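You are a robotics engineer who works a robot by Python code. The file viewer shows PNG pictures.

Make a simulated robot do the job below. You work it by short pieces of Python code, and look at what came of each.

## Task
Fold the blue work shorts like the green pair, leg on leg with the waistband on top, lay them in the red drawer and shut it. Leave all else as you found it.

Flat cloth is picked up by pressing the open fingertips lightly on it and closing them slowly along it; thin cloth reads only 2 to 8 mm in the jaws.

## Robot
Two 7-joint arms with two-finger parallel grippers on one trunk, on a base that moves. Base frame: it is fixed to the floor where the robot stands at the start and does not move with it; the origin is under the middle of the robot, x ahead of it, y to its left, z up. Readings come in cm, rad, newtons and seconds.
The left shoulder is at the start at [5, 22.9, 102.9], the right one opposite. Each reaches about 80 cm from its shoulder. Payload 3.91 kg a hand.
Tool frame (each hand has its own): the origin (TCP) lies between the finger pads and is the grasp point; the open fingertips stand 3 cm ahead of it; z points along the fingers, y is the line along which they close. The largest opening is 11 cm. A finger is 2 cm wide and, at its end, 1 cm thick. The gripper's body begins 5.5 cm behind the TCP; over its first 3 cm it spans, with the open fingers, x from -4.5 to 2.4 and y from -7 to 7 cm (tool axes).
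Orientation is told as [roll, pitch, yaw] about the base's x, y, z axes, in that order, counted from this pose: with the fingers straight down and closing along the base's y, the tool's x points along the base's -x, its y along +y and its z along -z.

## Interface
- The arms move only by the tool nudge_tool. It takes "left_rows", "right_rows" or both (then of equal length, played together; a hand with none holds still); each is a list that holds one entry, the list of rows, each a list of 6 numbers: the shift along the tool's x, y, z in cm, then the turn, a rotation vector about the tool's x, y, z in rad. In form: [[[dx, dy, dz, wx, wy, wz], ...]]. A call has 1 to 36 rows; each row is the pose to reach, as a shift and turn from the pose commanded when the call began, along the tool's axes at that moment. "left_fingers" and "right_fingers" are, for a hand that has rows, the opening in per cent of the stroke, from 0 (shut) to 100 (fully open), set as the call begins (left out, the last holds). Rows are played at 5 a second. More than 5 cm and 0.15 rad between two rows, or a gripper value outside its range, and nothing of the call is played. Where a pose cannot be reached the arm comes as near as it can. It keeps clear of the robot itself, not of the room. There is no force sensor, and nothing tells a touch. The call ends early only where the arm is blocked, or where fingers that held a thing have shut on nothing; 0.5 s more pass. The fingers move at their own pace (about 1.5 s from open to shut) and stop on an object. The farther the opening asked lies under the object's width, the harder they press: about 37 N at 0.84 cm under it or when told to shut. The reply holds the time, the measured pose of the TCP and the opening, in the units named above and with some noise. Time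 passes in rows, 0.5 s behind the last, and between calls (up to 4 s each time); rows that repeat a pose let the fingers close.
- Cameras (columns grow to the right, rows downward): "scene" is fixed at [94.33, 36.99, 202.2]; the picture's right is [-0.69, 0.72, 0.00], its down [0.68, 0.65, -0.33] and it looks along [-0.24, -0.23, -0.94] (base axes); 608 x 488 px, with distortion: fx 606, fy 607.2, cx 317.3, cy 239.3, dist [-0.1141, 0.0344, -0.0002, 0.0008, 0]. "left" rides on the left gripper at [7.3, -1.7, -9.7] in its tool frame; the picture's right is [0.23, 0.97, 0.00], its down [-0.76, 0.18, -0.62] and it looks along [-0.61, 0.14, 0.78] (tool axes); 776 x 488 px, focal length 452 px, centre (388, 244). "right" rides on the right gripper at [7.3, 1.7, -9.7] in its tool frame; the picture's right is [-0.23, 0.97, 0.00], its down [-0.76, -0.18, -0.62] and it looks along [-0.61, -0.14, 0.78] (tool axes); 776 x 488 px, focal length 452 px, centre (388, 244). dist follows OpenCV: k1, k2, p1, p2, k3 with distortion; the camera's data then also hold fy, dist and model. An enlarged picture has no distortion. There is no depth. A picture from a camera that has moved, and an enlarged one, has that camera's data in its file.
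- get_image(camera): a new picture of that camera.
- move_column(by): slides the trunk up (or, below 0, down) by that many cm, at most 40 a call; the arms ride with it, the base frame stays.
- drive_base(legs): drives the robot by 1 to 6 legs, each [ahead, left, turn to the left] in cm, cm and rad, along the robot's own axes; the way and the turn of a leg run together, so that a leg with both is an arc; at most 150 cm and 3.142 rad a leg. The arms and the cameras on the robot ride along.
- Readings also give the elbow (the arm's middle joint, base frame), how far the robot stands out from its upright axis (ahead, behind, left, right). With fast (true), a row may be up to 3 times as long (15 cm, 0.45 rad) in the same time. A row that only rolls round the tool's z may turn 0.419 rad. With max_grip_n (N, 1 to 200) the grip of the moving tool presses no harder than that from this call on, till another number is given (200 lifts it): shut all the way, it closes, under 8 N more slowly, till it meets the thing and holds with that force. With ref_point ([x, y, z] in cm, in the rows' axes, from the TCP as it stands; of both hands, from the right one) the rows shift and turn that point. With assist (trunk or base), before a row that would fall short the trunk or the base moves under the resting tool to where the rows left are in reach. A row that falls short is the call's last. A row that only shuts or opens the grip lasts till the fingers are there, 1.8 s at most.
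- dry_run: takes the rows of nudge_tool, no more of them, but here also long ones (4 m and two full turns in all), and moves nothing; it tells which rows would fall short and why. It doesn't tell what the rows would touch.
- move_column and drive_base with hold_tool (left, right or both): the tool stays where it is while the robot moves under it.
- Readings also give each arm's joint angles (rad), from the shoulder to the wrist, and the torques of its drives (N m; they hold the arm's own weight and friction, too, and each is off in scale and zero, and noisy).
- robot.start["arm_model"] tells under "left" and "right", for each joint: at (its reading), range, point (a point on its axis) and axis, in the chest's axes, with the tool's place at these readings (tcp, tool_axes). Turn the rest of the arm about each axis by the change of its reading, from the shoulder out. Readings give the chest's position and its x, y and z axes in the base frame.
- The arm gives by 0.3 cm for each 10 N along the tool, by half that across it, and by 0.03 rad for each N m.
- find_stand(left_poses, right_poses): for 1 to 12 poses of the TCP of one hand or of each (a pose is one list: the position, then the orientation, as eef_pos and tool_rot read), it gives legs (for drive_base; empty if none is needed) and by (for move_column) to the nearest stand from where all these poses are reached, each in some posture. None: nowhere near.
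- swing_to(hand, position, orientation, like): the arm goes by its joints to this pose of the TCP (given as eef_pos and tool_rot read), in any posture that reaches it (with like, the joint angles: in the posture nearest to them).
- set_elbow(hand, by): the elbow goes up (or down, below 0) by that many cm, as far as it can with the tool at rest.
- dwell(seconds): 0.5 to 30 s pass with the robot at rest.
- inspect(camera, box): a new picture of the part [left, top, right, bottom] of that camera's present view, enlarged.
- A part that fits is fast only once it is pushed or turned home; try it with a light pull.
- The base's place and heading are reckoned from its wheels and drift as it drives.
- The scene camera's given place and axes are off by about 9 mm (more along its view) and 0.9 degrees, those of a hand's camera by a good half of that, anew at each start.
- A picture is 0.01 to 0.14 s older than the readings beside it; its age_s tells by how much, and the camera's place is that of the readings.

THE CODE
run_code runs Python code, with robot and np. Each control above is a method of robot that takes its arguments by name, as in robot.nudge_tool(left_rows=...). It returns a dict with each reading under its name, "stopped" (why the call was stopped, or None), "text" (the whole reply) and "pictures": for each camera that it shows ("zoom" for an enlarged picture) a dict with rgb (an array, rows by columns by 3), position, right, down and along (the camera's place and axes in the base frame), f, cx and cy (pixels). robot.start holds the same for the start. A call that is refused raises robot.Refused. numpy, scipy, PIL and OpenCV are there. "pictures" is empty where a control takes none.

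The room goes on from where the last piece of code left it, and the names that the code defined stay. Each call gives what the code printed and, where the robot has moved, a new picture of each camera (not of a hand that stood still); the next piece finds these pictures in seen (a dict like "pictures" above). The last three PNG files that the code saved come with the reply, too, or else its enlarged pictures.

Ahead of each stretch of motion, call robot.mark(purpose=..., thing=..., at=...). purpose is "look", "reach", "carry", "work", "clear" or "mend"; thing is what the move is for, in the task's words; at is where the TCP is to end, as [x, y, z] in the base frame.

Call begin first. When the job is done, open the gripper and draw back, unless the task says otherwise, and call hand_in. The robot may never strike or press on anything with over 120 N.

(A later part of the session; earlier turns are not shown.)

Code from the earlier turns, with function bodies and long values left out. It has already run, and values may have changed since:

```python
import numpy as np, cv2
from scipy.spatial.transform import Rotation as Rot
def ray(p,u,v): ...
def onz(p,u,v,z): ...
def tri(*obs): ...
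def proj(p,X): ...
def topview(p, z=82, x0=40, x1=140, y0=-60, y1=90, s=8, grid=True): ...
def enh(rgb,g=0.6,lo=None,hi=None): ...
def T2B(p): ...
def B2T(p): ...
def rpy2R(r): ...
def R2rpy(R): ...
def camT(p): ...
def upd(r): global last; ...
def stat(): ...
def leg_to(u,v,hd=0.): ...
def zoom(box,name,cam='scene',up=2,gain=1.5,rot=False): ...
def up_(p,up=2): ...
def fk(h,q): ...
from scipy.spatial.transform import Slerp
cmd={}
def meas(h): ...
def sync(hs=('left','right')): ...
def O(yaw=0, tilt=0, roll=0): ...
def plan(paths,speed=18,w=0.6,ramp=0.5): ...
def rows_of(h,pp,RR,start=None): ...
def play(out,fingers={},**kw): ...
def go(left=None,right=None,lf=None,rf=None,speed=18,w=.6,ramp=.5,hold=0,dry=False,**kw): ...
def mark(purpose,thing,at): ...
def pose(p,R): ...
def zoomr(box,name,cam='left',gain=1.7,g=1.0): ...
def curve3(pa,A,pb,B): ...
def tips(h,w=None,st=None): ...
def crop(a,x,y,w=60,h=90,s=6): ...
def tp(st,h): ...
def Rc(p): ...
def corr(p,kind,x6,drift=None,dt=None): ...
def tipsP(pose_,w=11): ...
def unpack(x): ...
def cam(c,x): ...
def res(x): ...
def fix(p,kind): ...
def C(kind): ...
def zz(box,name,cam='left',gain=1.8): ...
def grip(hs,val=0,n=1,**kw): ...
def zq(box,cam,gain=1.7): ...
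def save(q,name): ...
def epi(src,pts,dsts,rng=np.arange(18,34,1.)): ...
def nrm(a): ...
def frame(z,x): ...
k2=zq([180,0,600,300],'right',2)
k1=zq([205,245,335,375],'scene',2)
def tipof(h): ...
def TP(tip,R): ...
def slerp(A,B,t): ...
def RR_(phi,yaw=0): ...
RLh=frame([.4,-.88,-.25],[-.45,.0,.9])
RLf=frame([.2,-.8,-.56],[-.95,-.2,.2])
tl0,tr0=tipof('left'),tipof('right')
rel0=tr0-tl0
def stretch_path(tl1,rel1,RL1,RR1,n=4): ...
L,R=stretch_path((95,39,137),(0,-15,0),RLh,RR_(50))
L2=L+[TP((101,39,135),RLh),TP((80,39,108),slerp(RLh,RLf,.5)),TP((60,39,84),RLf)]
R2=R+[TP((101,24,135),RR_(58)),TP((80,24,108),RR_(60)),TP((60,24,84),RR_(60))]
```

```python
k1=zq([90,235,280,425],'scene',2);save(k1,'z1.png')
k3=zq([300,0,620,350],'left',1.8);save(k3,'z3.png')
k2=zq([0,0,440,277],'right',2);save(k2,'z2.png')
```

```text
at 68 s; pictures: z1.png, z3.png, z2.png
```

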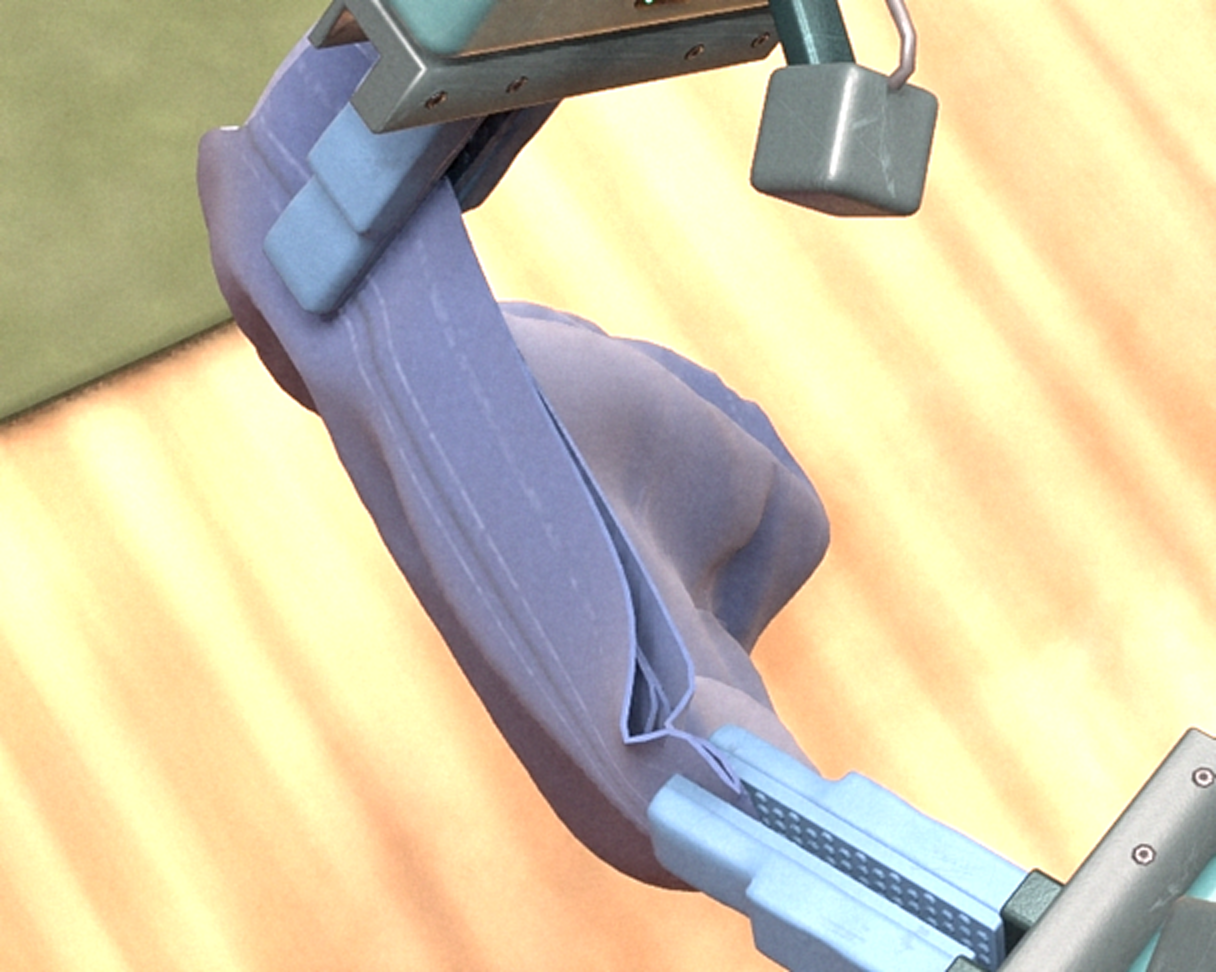

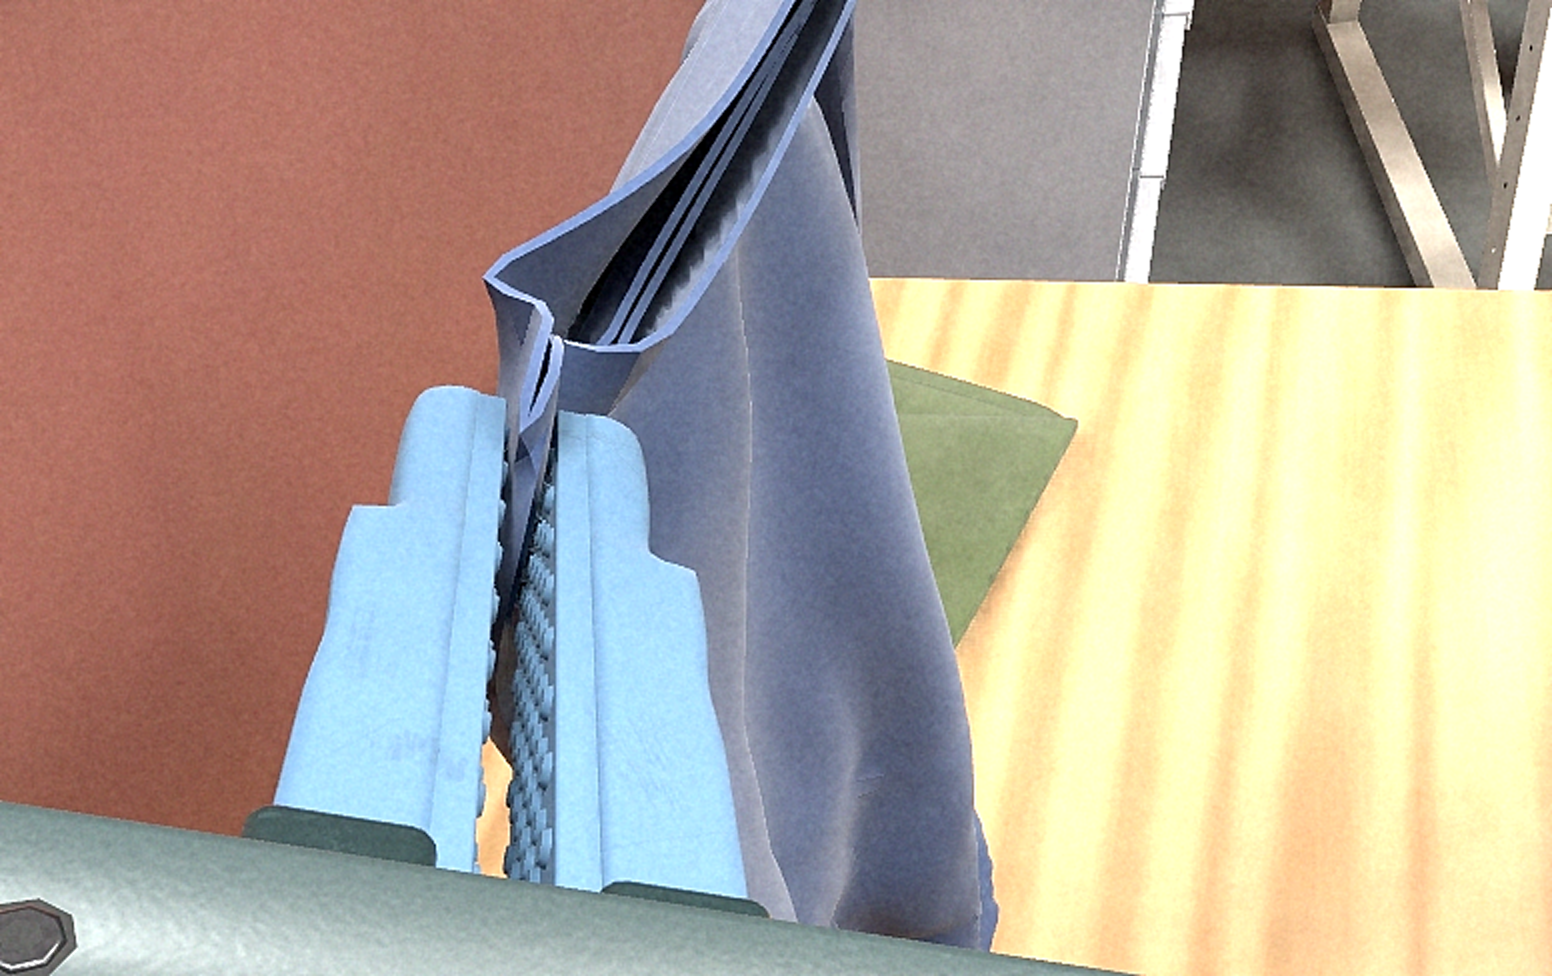

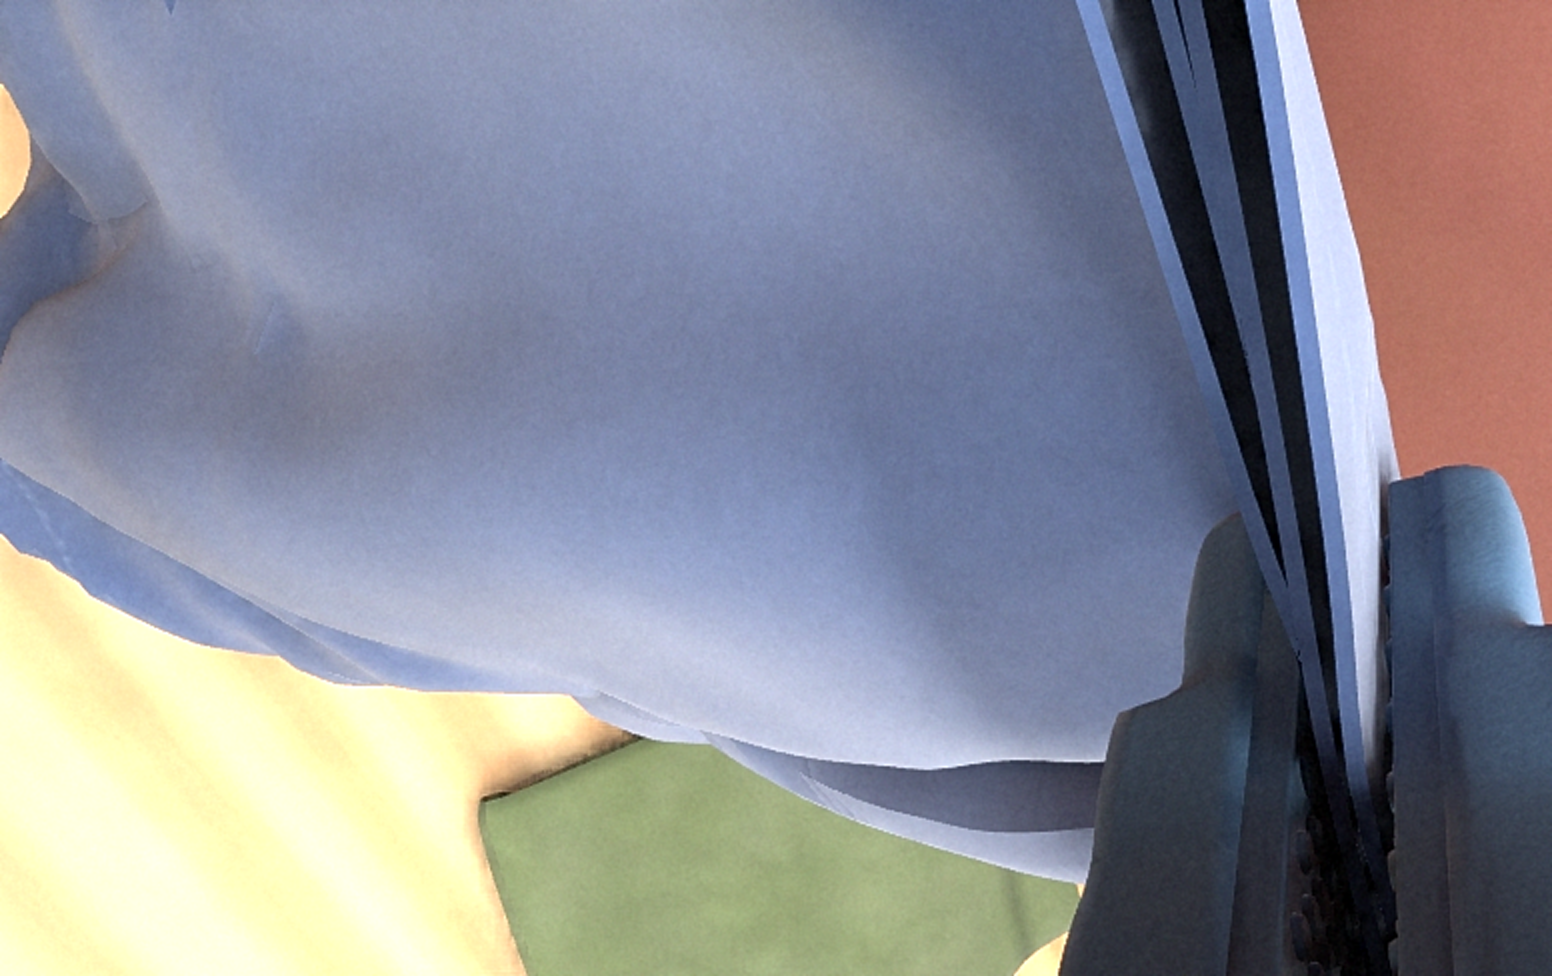

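```python
RLa=frame([.66,-.65,-.38],[-.35,-.2,.9]);RLb=frame([.35,-.8,-.48],[-.75,-.45,.45])
L=[TP((104,38.7,136.5),RLa),TP((101,38.9,132),RLa),TP((88,39.5,120),slerp(RLa,RLb,.5)),TP((72,40,108),RLb)]
R=[TP((104,24.7,137),RR_(60)),TP((101,24.9,132.5),RR_(60)),TP((88,25.5,120.5),RR_(55)),TP((72,26,108.5),RR_(48))]
r=go(left=L,right=R,dry=True,speed=12)
```

```text
dry 24 every row is in reach
at 68 s; pictures: scene
```

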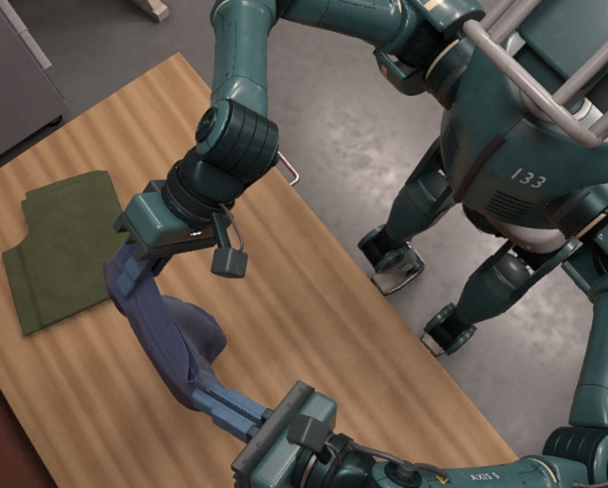

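```python
R=[(p+np.array([0,.4,0]),Q) for p,Q in R]
mark('work','blue work shorts (lay out leg on leg)',L[-1][0])
go(left=L,right=R,speed=[9,9,13,13],ramp=.7)
stat()
```

```text
left at [ 70.99  42.3  109.55] err [ 0.04 -0.11  0.1 ] aerr 0.010 w 0.41
right at [ 69.86  26.44 110.39] err [ 0.09  0.04 -0.12] aerr 0.005 w 0.55
left T [ 70.99  42.3  109.55] rpy [-1.02  0.42  0.65] w 0.41 elb [ 51.07  84.63 119.38] q [1.382, 1.178, -1.499, 2.363, -1.726, 0.473, -1.051]
right T [ 69.86  26.44 110.39] rpy [ 0.84  0.   -1.57] w 0.55 elb [ 64.34  -0.53 133.33] q [1.998, 0.44, -1.861, 2.478, -2.168, 1.593, 0.517]
base T [32.39 33.45] 0.005 chest z 121.85 stopped None t 73.7 [41.0, 30.0, 57.0, 41.0]
at 74 s; pictures: scene, right, left
```

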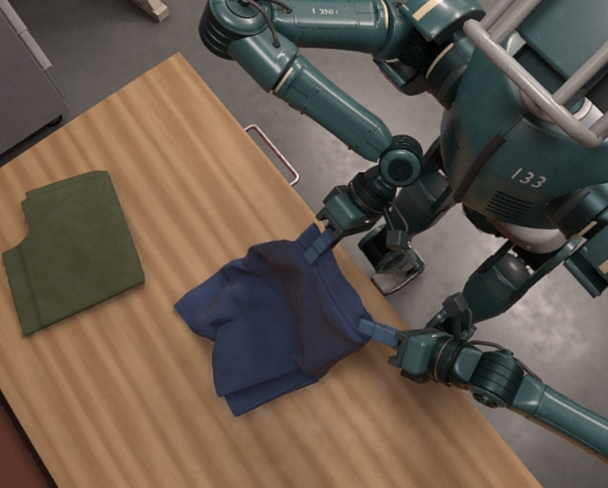

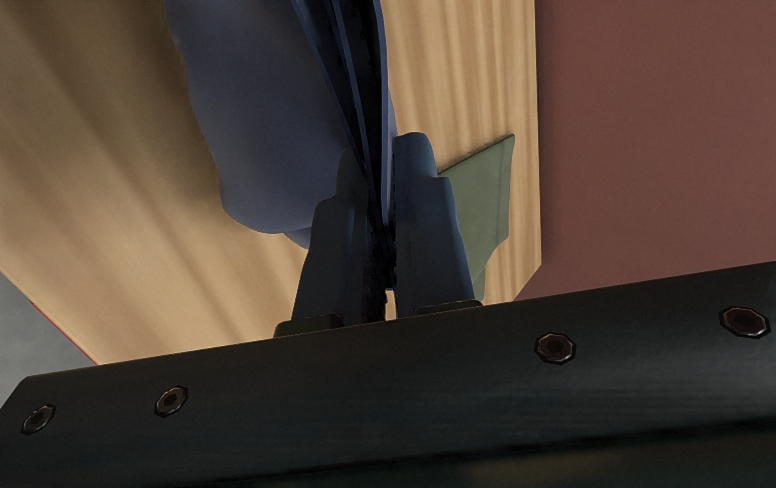

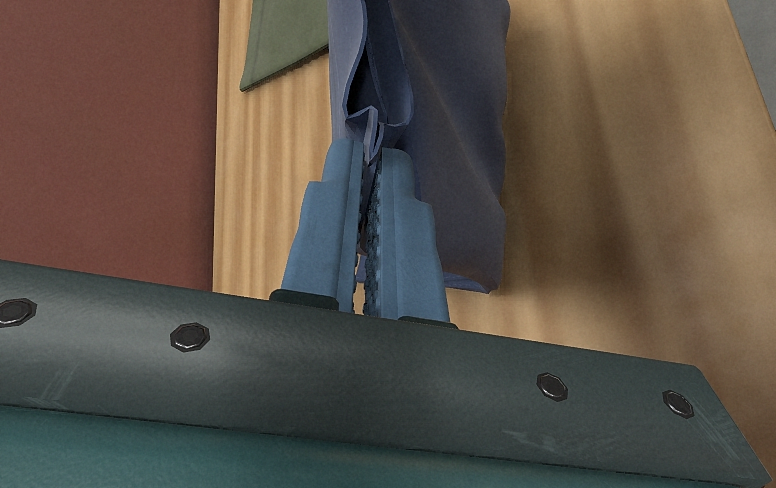

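```python
k1=zq([155,215,395,425],'scene',1.9);save(k1,'z1.png')
t=topview(C('scene'),z=82.5,x0=55,x1=110,y0=0,y1=58,s=18);save(np.clip(t*1.6,0,255).astype(np.uint8),'z2.png')
```

```text
at 74 s; pictures: z1.png, z2.png
```

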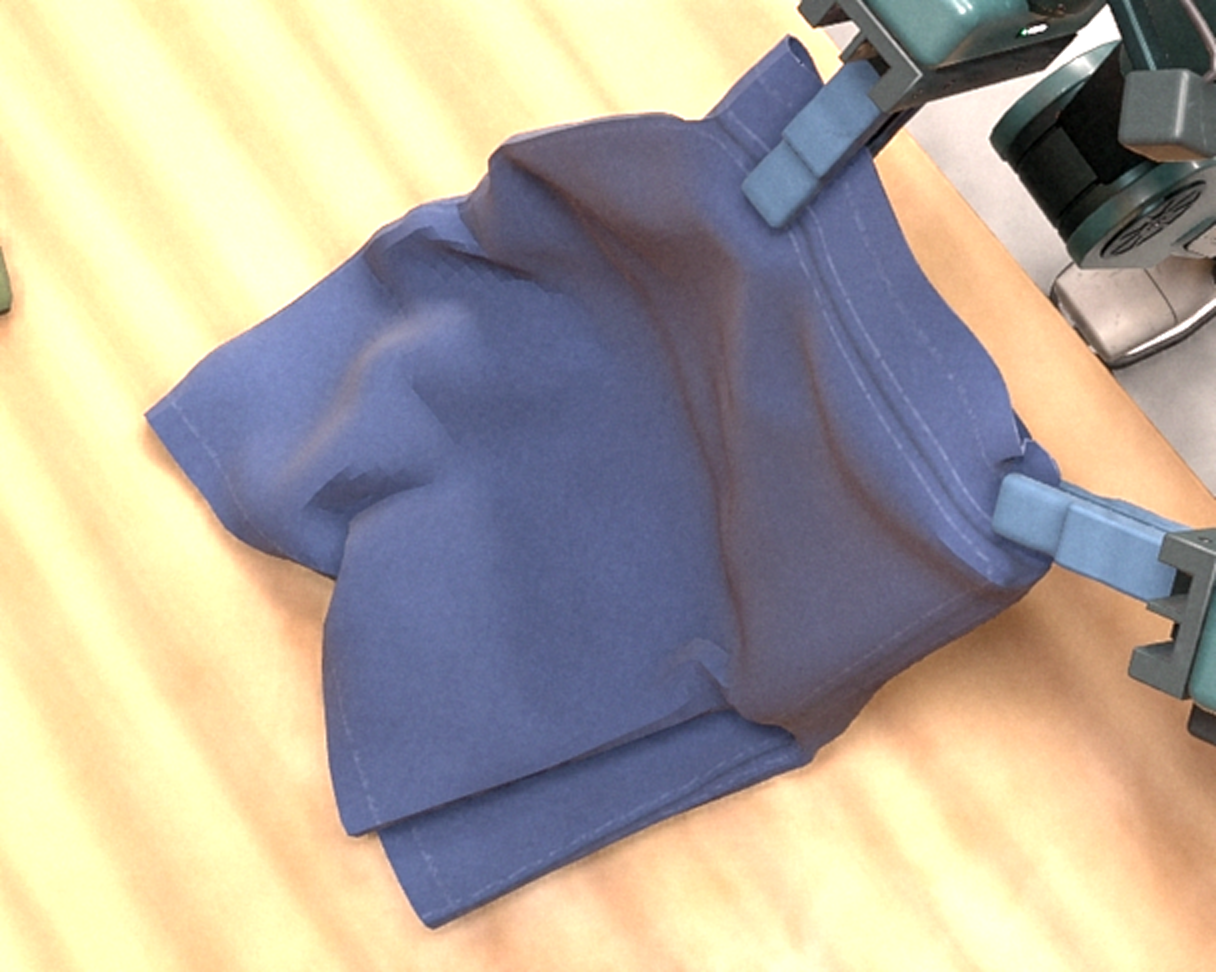

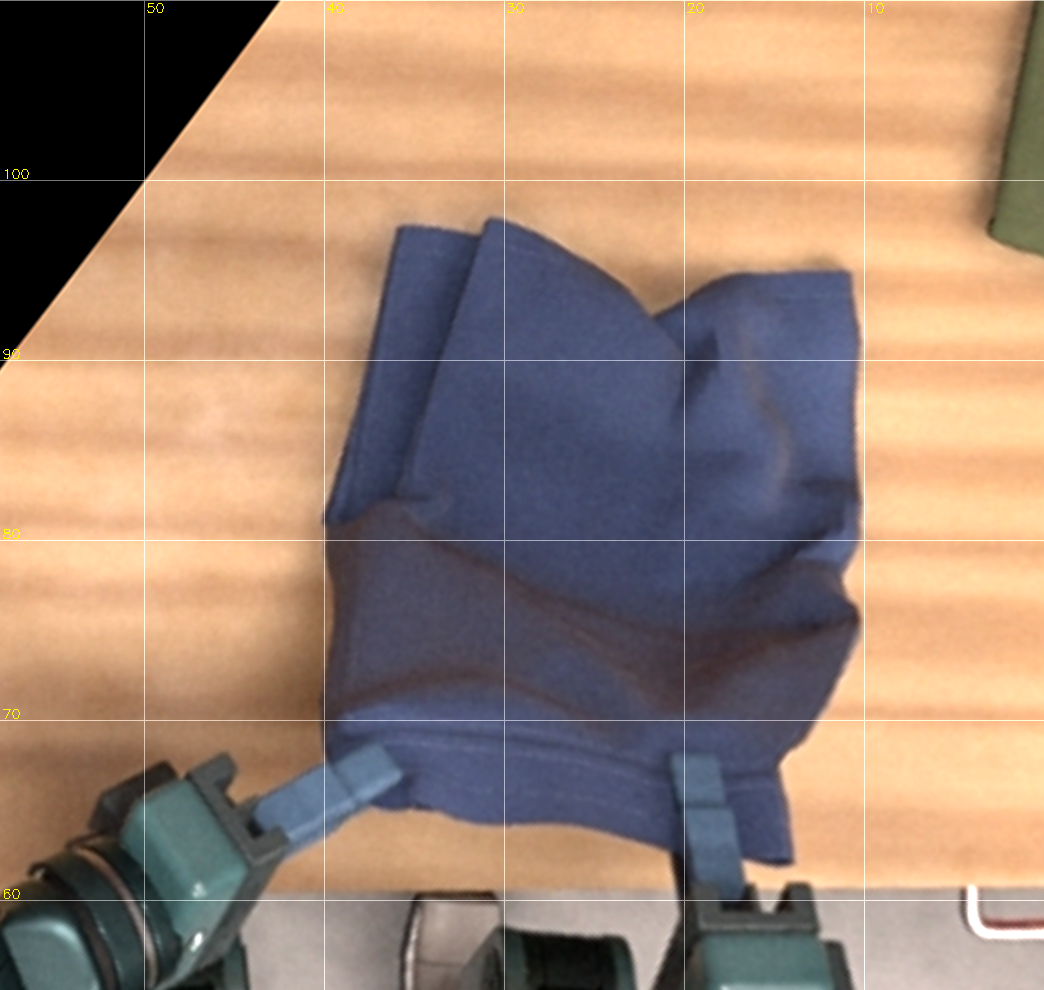

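```python
k1=zq([165,245,285,355],'scene',2.2);save(k1,'z1.png')
k2=zq([120,0,520,280],'right',2.4);save(k2,'z2.png')
k3=zq([300,0,620,320],'left',2.4);save(k3,'z3.png')
```

```text
at 74 s; pictures: z1.png, z2.png, z3.png
```

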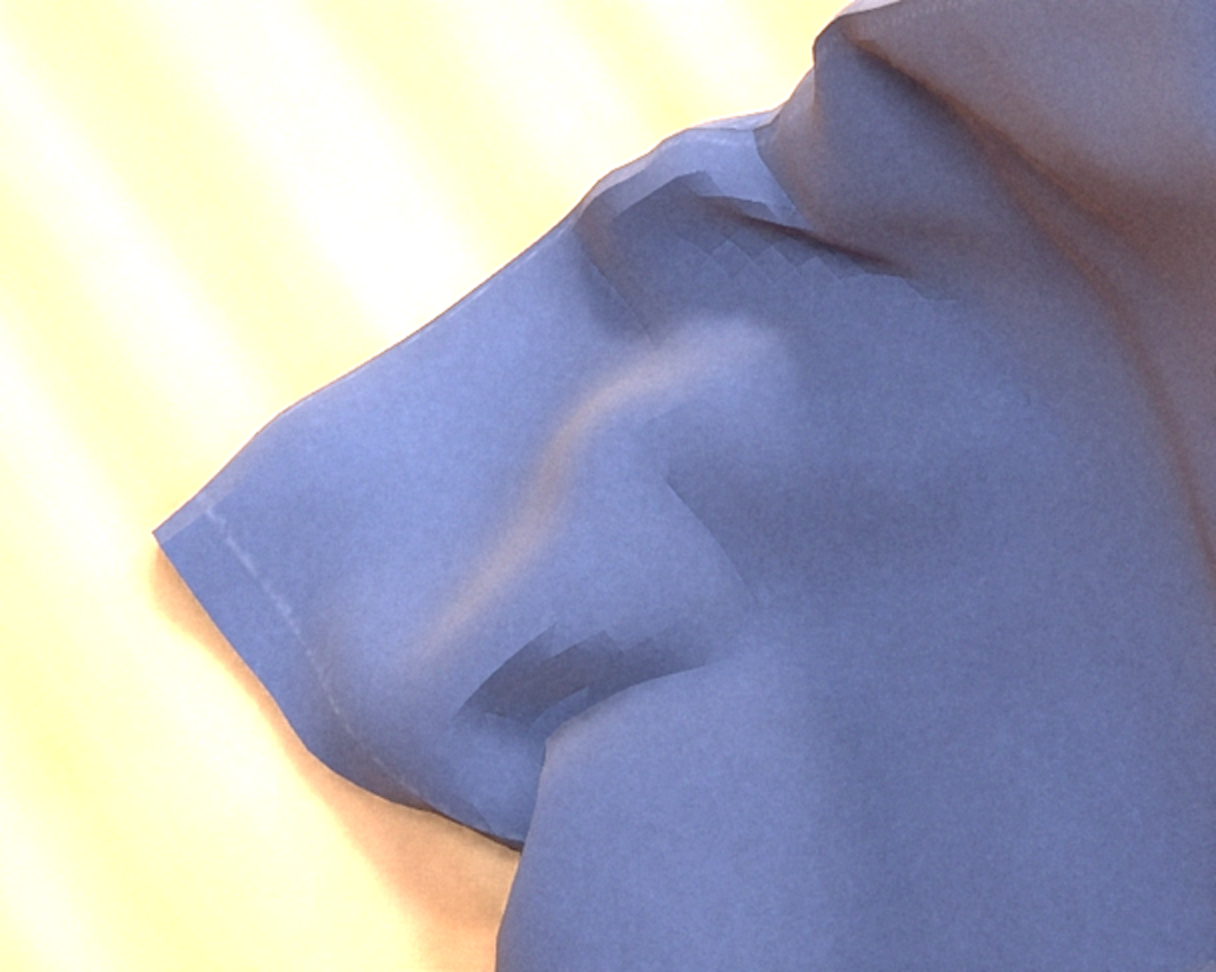

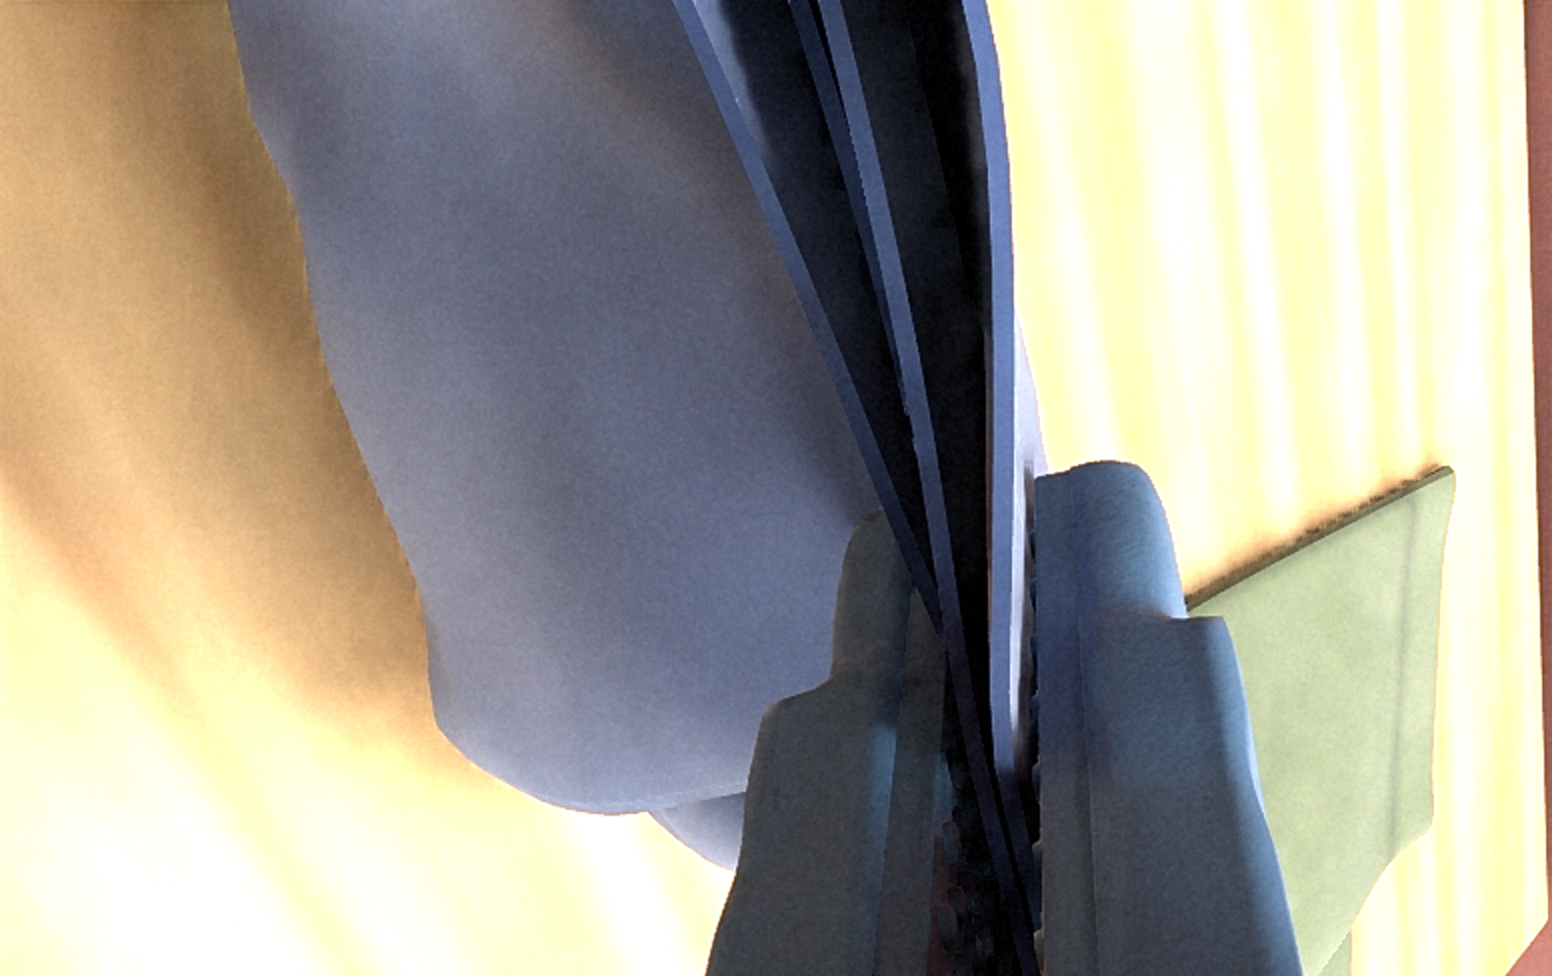

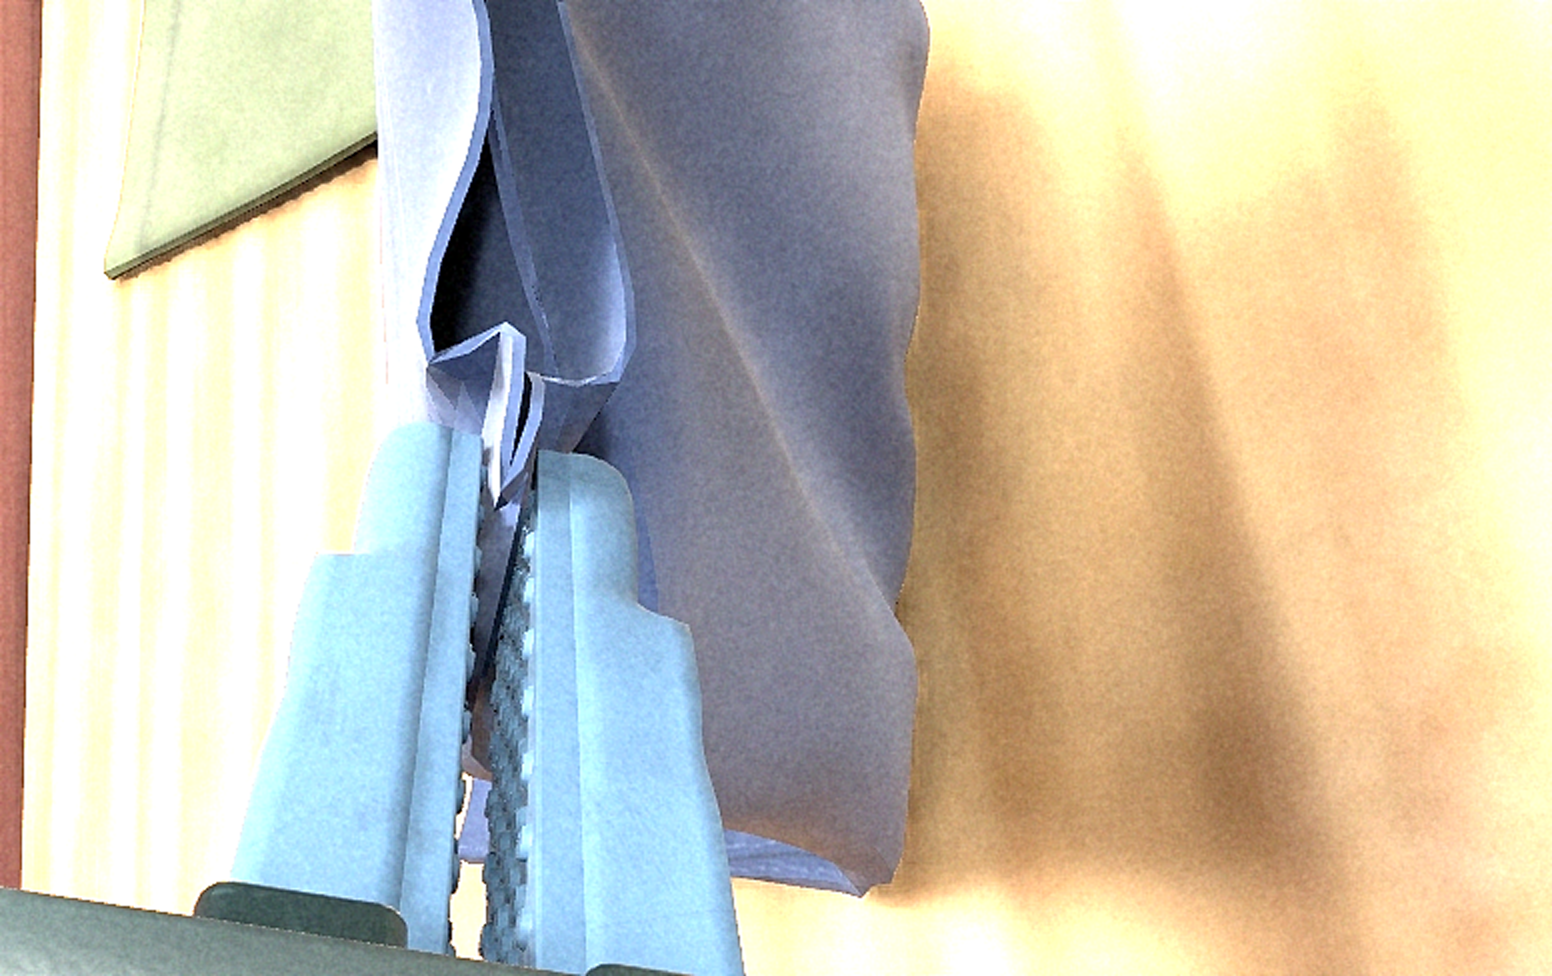

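```python
def RRt(phi,th):  # right hand, band tilted in its own plane by th (corner side up / back)
    Q=RR_(phi);return Rot.from_rotvec(Q[:,1]*np.radians(th)).as_matrix()@Q
print(RRt(0,13),RRt(40,13))
Rh=Rot.from_euler('x',-13,degrees=True).as_matrix()@RR_(40)
print(Rh)
L=[TP((80,40,121),slerp(RLb,RLh,.6)),TP((88,40,137),RLh)]
R=[TP((79.5,26.6,123.3),slerp(RR_(48),Rh,.6)),TP((88,26.9,140.6),Rh)]
r=go(left=L,right=R,dry=True,speed=12)
if 'every row' in r['text']:
    mark('mend','blue work shorts (shake out the pleat)',L[-1][0])
    go(left=L,right=R,speed=11,ramp=.9)
stat()
```

```text
[[ 0.    1.    0.  ]
 [ 0.97  0.    0.22]
 [ 0.22  0.   -0.97]] [[-0.14  0.77  0.63]
 [ 0.97 -0.    0.22]
 [ 0.17  0.64 -0.75]]
[[ 0.    0.77  0.64]
 [ 0.97  0.14 -0.17]
 [-0.22  0.63 -0.75]]
dry 18 every row is in reach
left at [ 86.8   42.56 137.91] err [ 0.   -0.08  0.16] aerr 0.007 w 0.41
right at [ 86.13  27.43 142.63] err [ 0.06  0.02 -0.21] aerr 0.006 w 0.55
left T [ 86.8   42.56 137.91] rpy [-1.05  1.04  0.88] w 0.41 elb [ 60.21  77.19 127.59] q [1.792, 0.78, -1.213, 1.543, -0.988, 0.82, -0.841]
right T [ 86.13  27.43 142.63] rpy [ 0.69 -0.22 -1.57] w 0.55 elb [ 59.8    7.72 143.61] q [2.353, 0.168, -1.593, 1.1, -1.604, 1.737, -0.789]
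base T [32.39 33.45] 0.005 chest z 121.82 stopped None t 78.6 [57.0, 30.0, 50.0, 32.0]
at 79 s; pictures: scene, right, left
```

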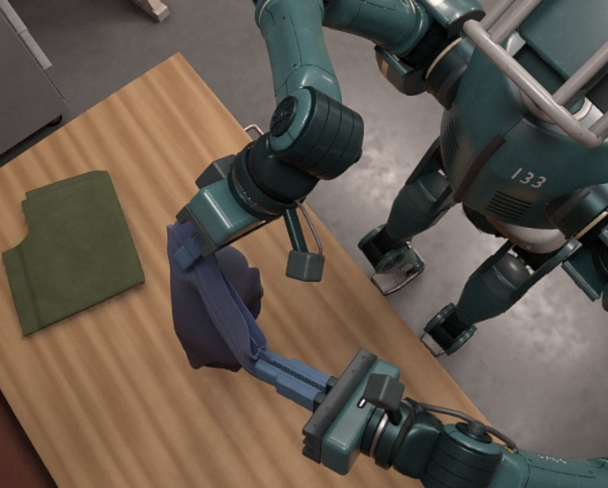

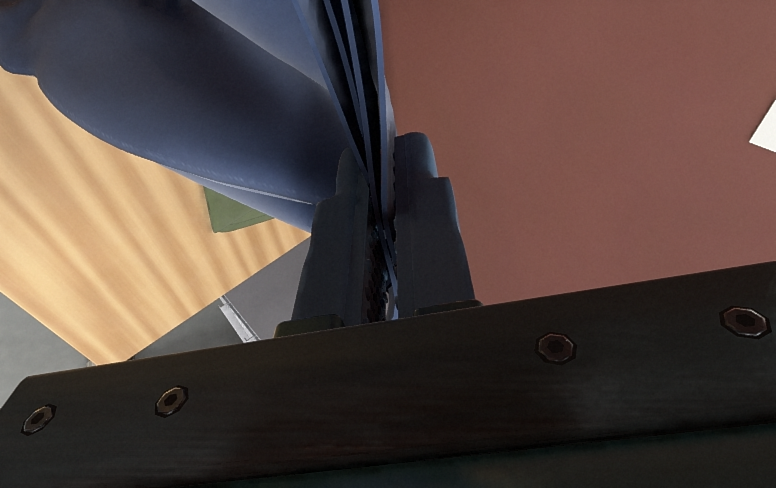

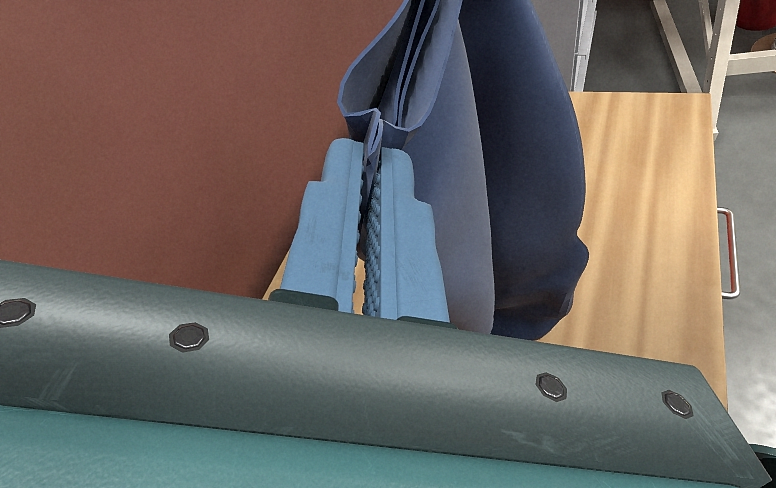

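```python
k1=zq([140,210,320,400],'scene',2.3);save(k1,'z1.png')
k2=zq([0,0,440,277],'right',2.2);save(k2,'z2.png')
k3=zq([300,0,620,350],'left',2.2);save(k3,'z3.png')
```

```text
at 85 s; pictures: z1.png, z2.png, z3.png
```

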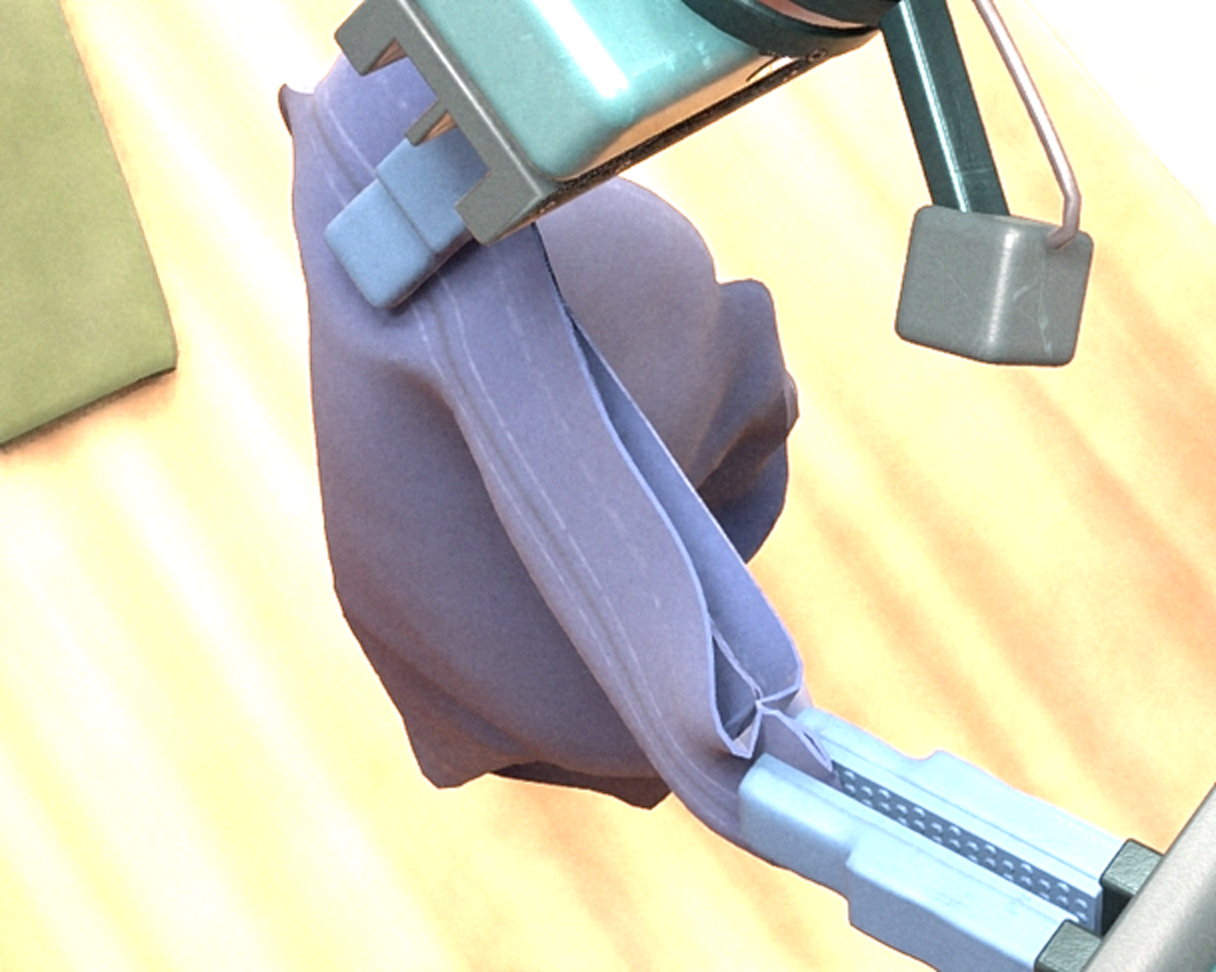

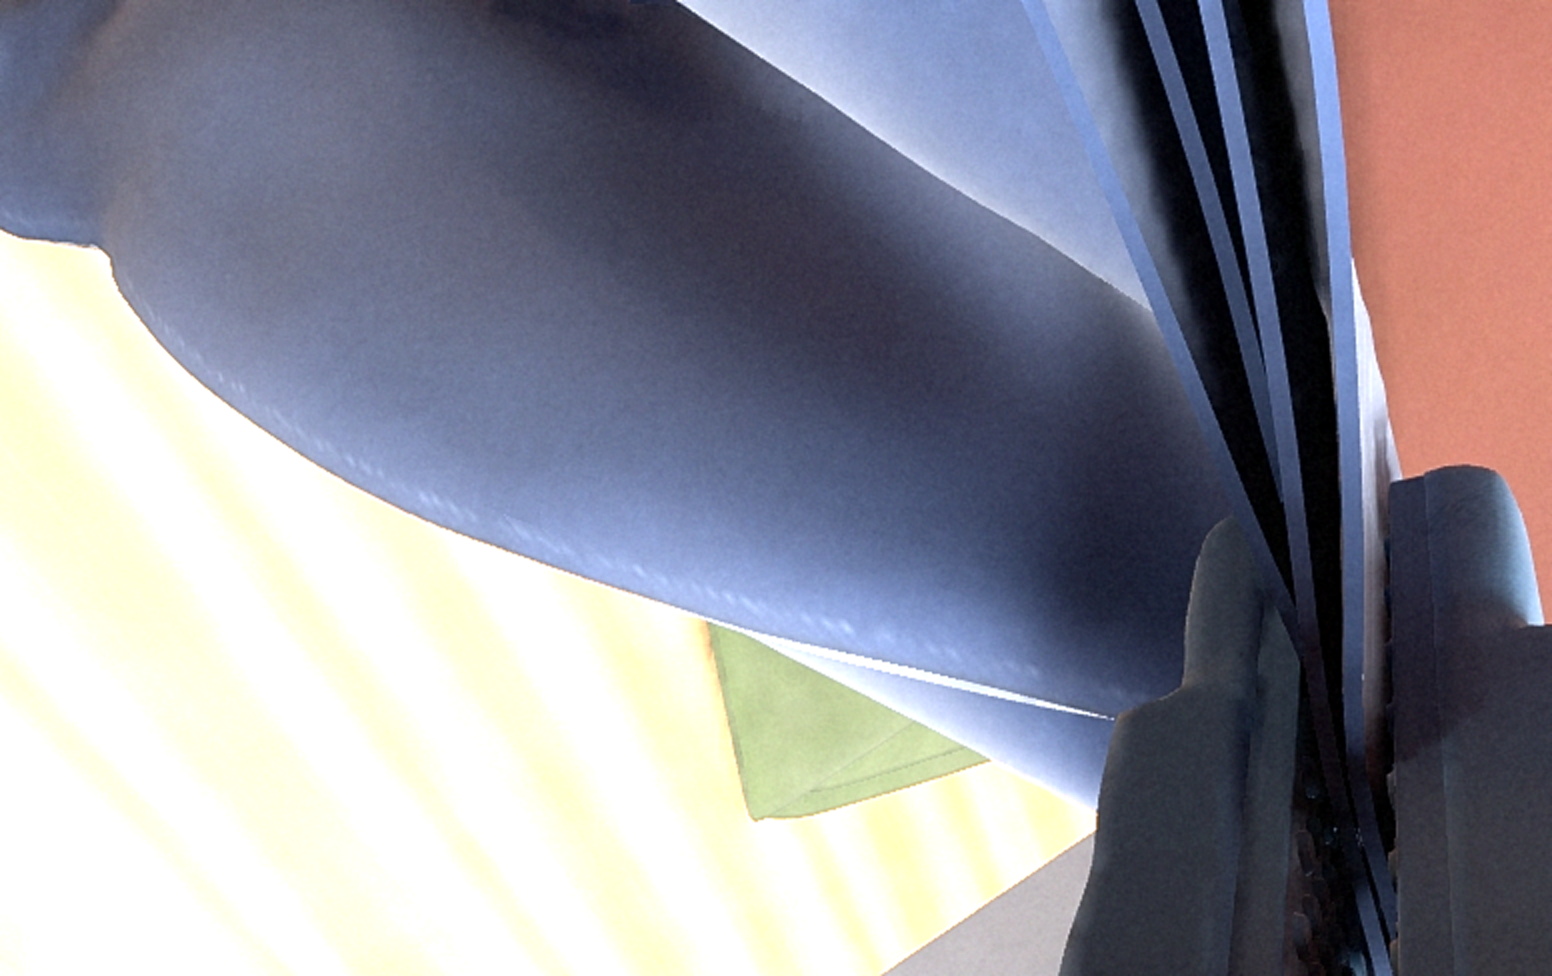

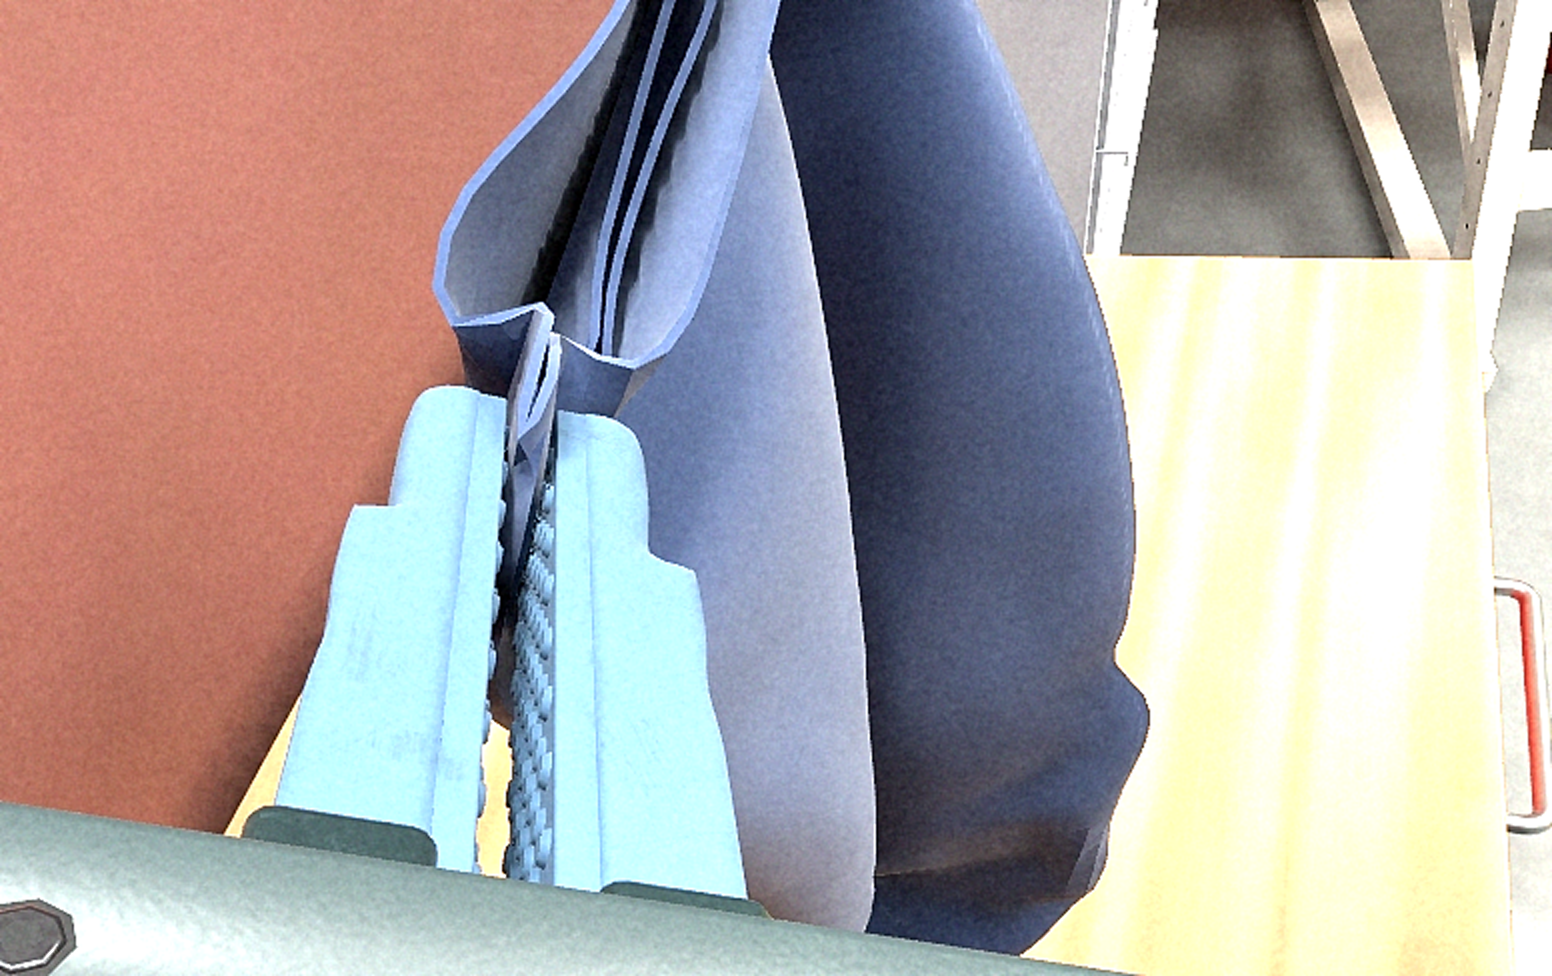

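```python
mark('work','blue work shorts (smooth over the table edge)',(52,42,100))
upd(robot.drive_base(legs=[[-15,0,0]]));sync();stat()
rel=tipof('right')-tipof('left');print(rel)
RLc=frame([.15,-.85,-.5],[0,-.5,.85])
Rh2=Rot.from_euler('x',-10,degrees=True).as_matrix()@RR_(15)
L=[TP((58,40,137),slerp(RLh,RLc,.6)),TP((52,40,128),RLc),TP((52,40,98),RLc)]
R=[TP((58,26.8,140.4),slerp(Rh,Rh2,.6)),TP((52,26.7,131),Rh2),TP((52,26.6,100.6),Rh2)]
r=go(left=L,right=R,dry=True,speed=12)
```

```text
left T [ 71.7   42.53 137.84] rpy [-1.06  1.05  0.88] w 0.41 elb [ 44.96  77.09 127.49] q [1.787, 0.78, -1.21, 1.543, -0.983, 0.819, -0.846]
right T [ 71.05  27.42 142.63] rpy [ 0.7  -0.22 -1.57] w 0.55 elb [ 44.67   7.65 143.59] q [2.353, 0.168, -1.593, 1.1, -1.606, 1.731, -0.789]
base T [17.66 33.55] 0.009 chest z 121.81 stopped None t 87.1 [58.0, 30.0, 50.0, 32.0]
[  0.07 -12.97   3.28]
dry 26 every row is in reach
at 88 s; pictures: scene, right, left
```

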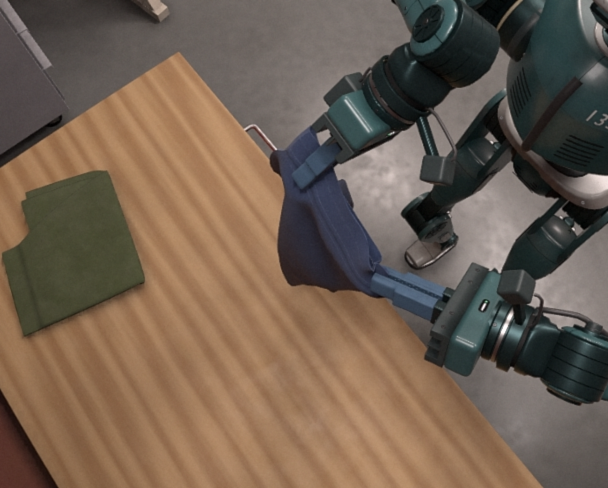

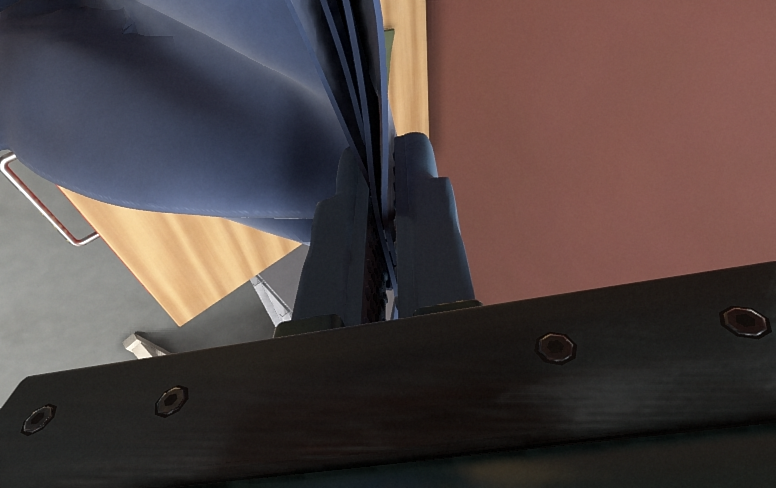

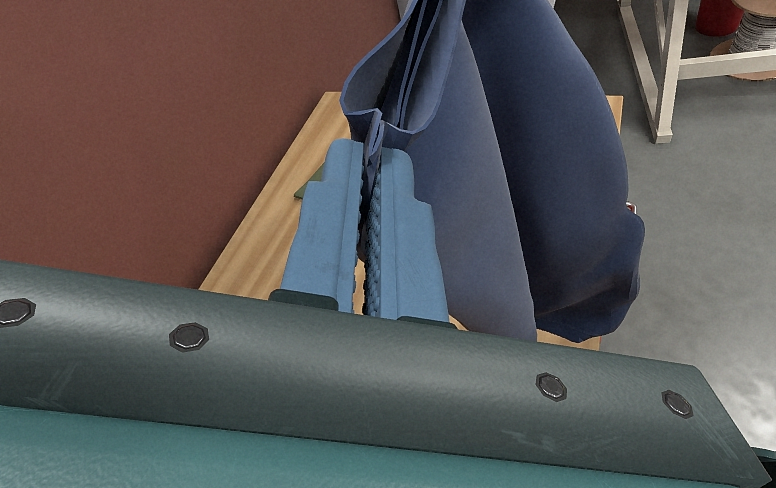

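```python
R=[(p+np.array([0,.3,0]),Q) for p,Q in R]
go(left=L,right=R,speed=[10,10,14],ramp=.9)
stat()
```

```text
left at [51.41 42.51 99.71] err [-0.14 -0.05  0.21] aerr 0.007 w 0.41
right at [ 51.21  27.39 103.5 ] err [-0.01 -0.02  0.05] aerr 0.004 w 0.55
left T [51.41 42.51 99.71] rpy [-0.15  1.05  1.57] w 0.41 elb [ 35.12  84.48 117.08] q [1.232, 1.176, -1.698, 2.278, -1.318, 0.358, -0.827]
right T [ 51.21  27.39 103.5 ] rpy [ 0.27 -0.17 -1.57] w 0.55 elb [ 49.45   4.59 136.31] q [2.093, 0.264, -2.032, 2.218, -1.548, 1.272, 0.272]
base T [17.63 33.55] 0.009 chest z 121.94 stopped None t 97.9 [39.0, 30.0, 57.0, 36.0]
at 98 s; pictures: scene, right, left
```

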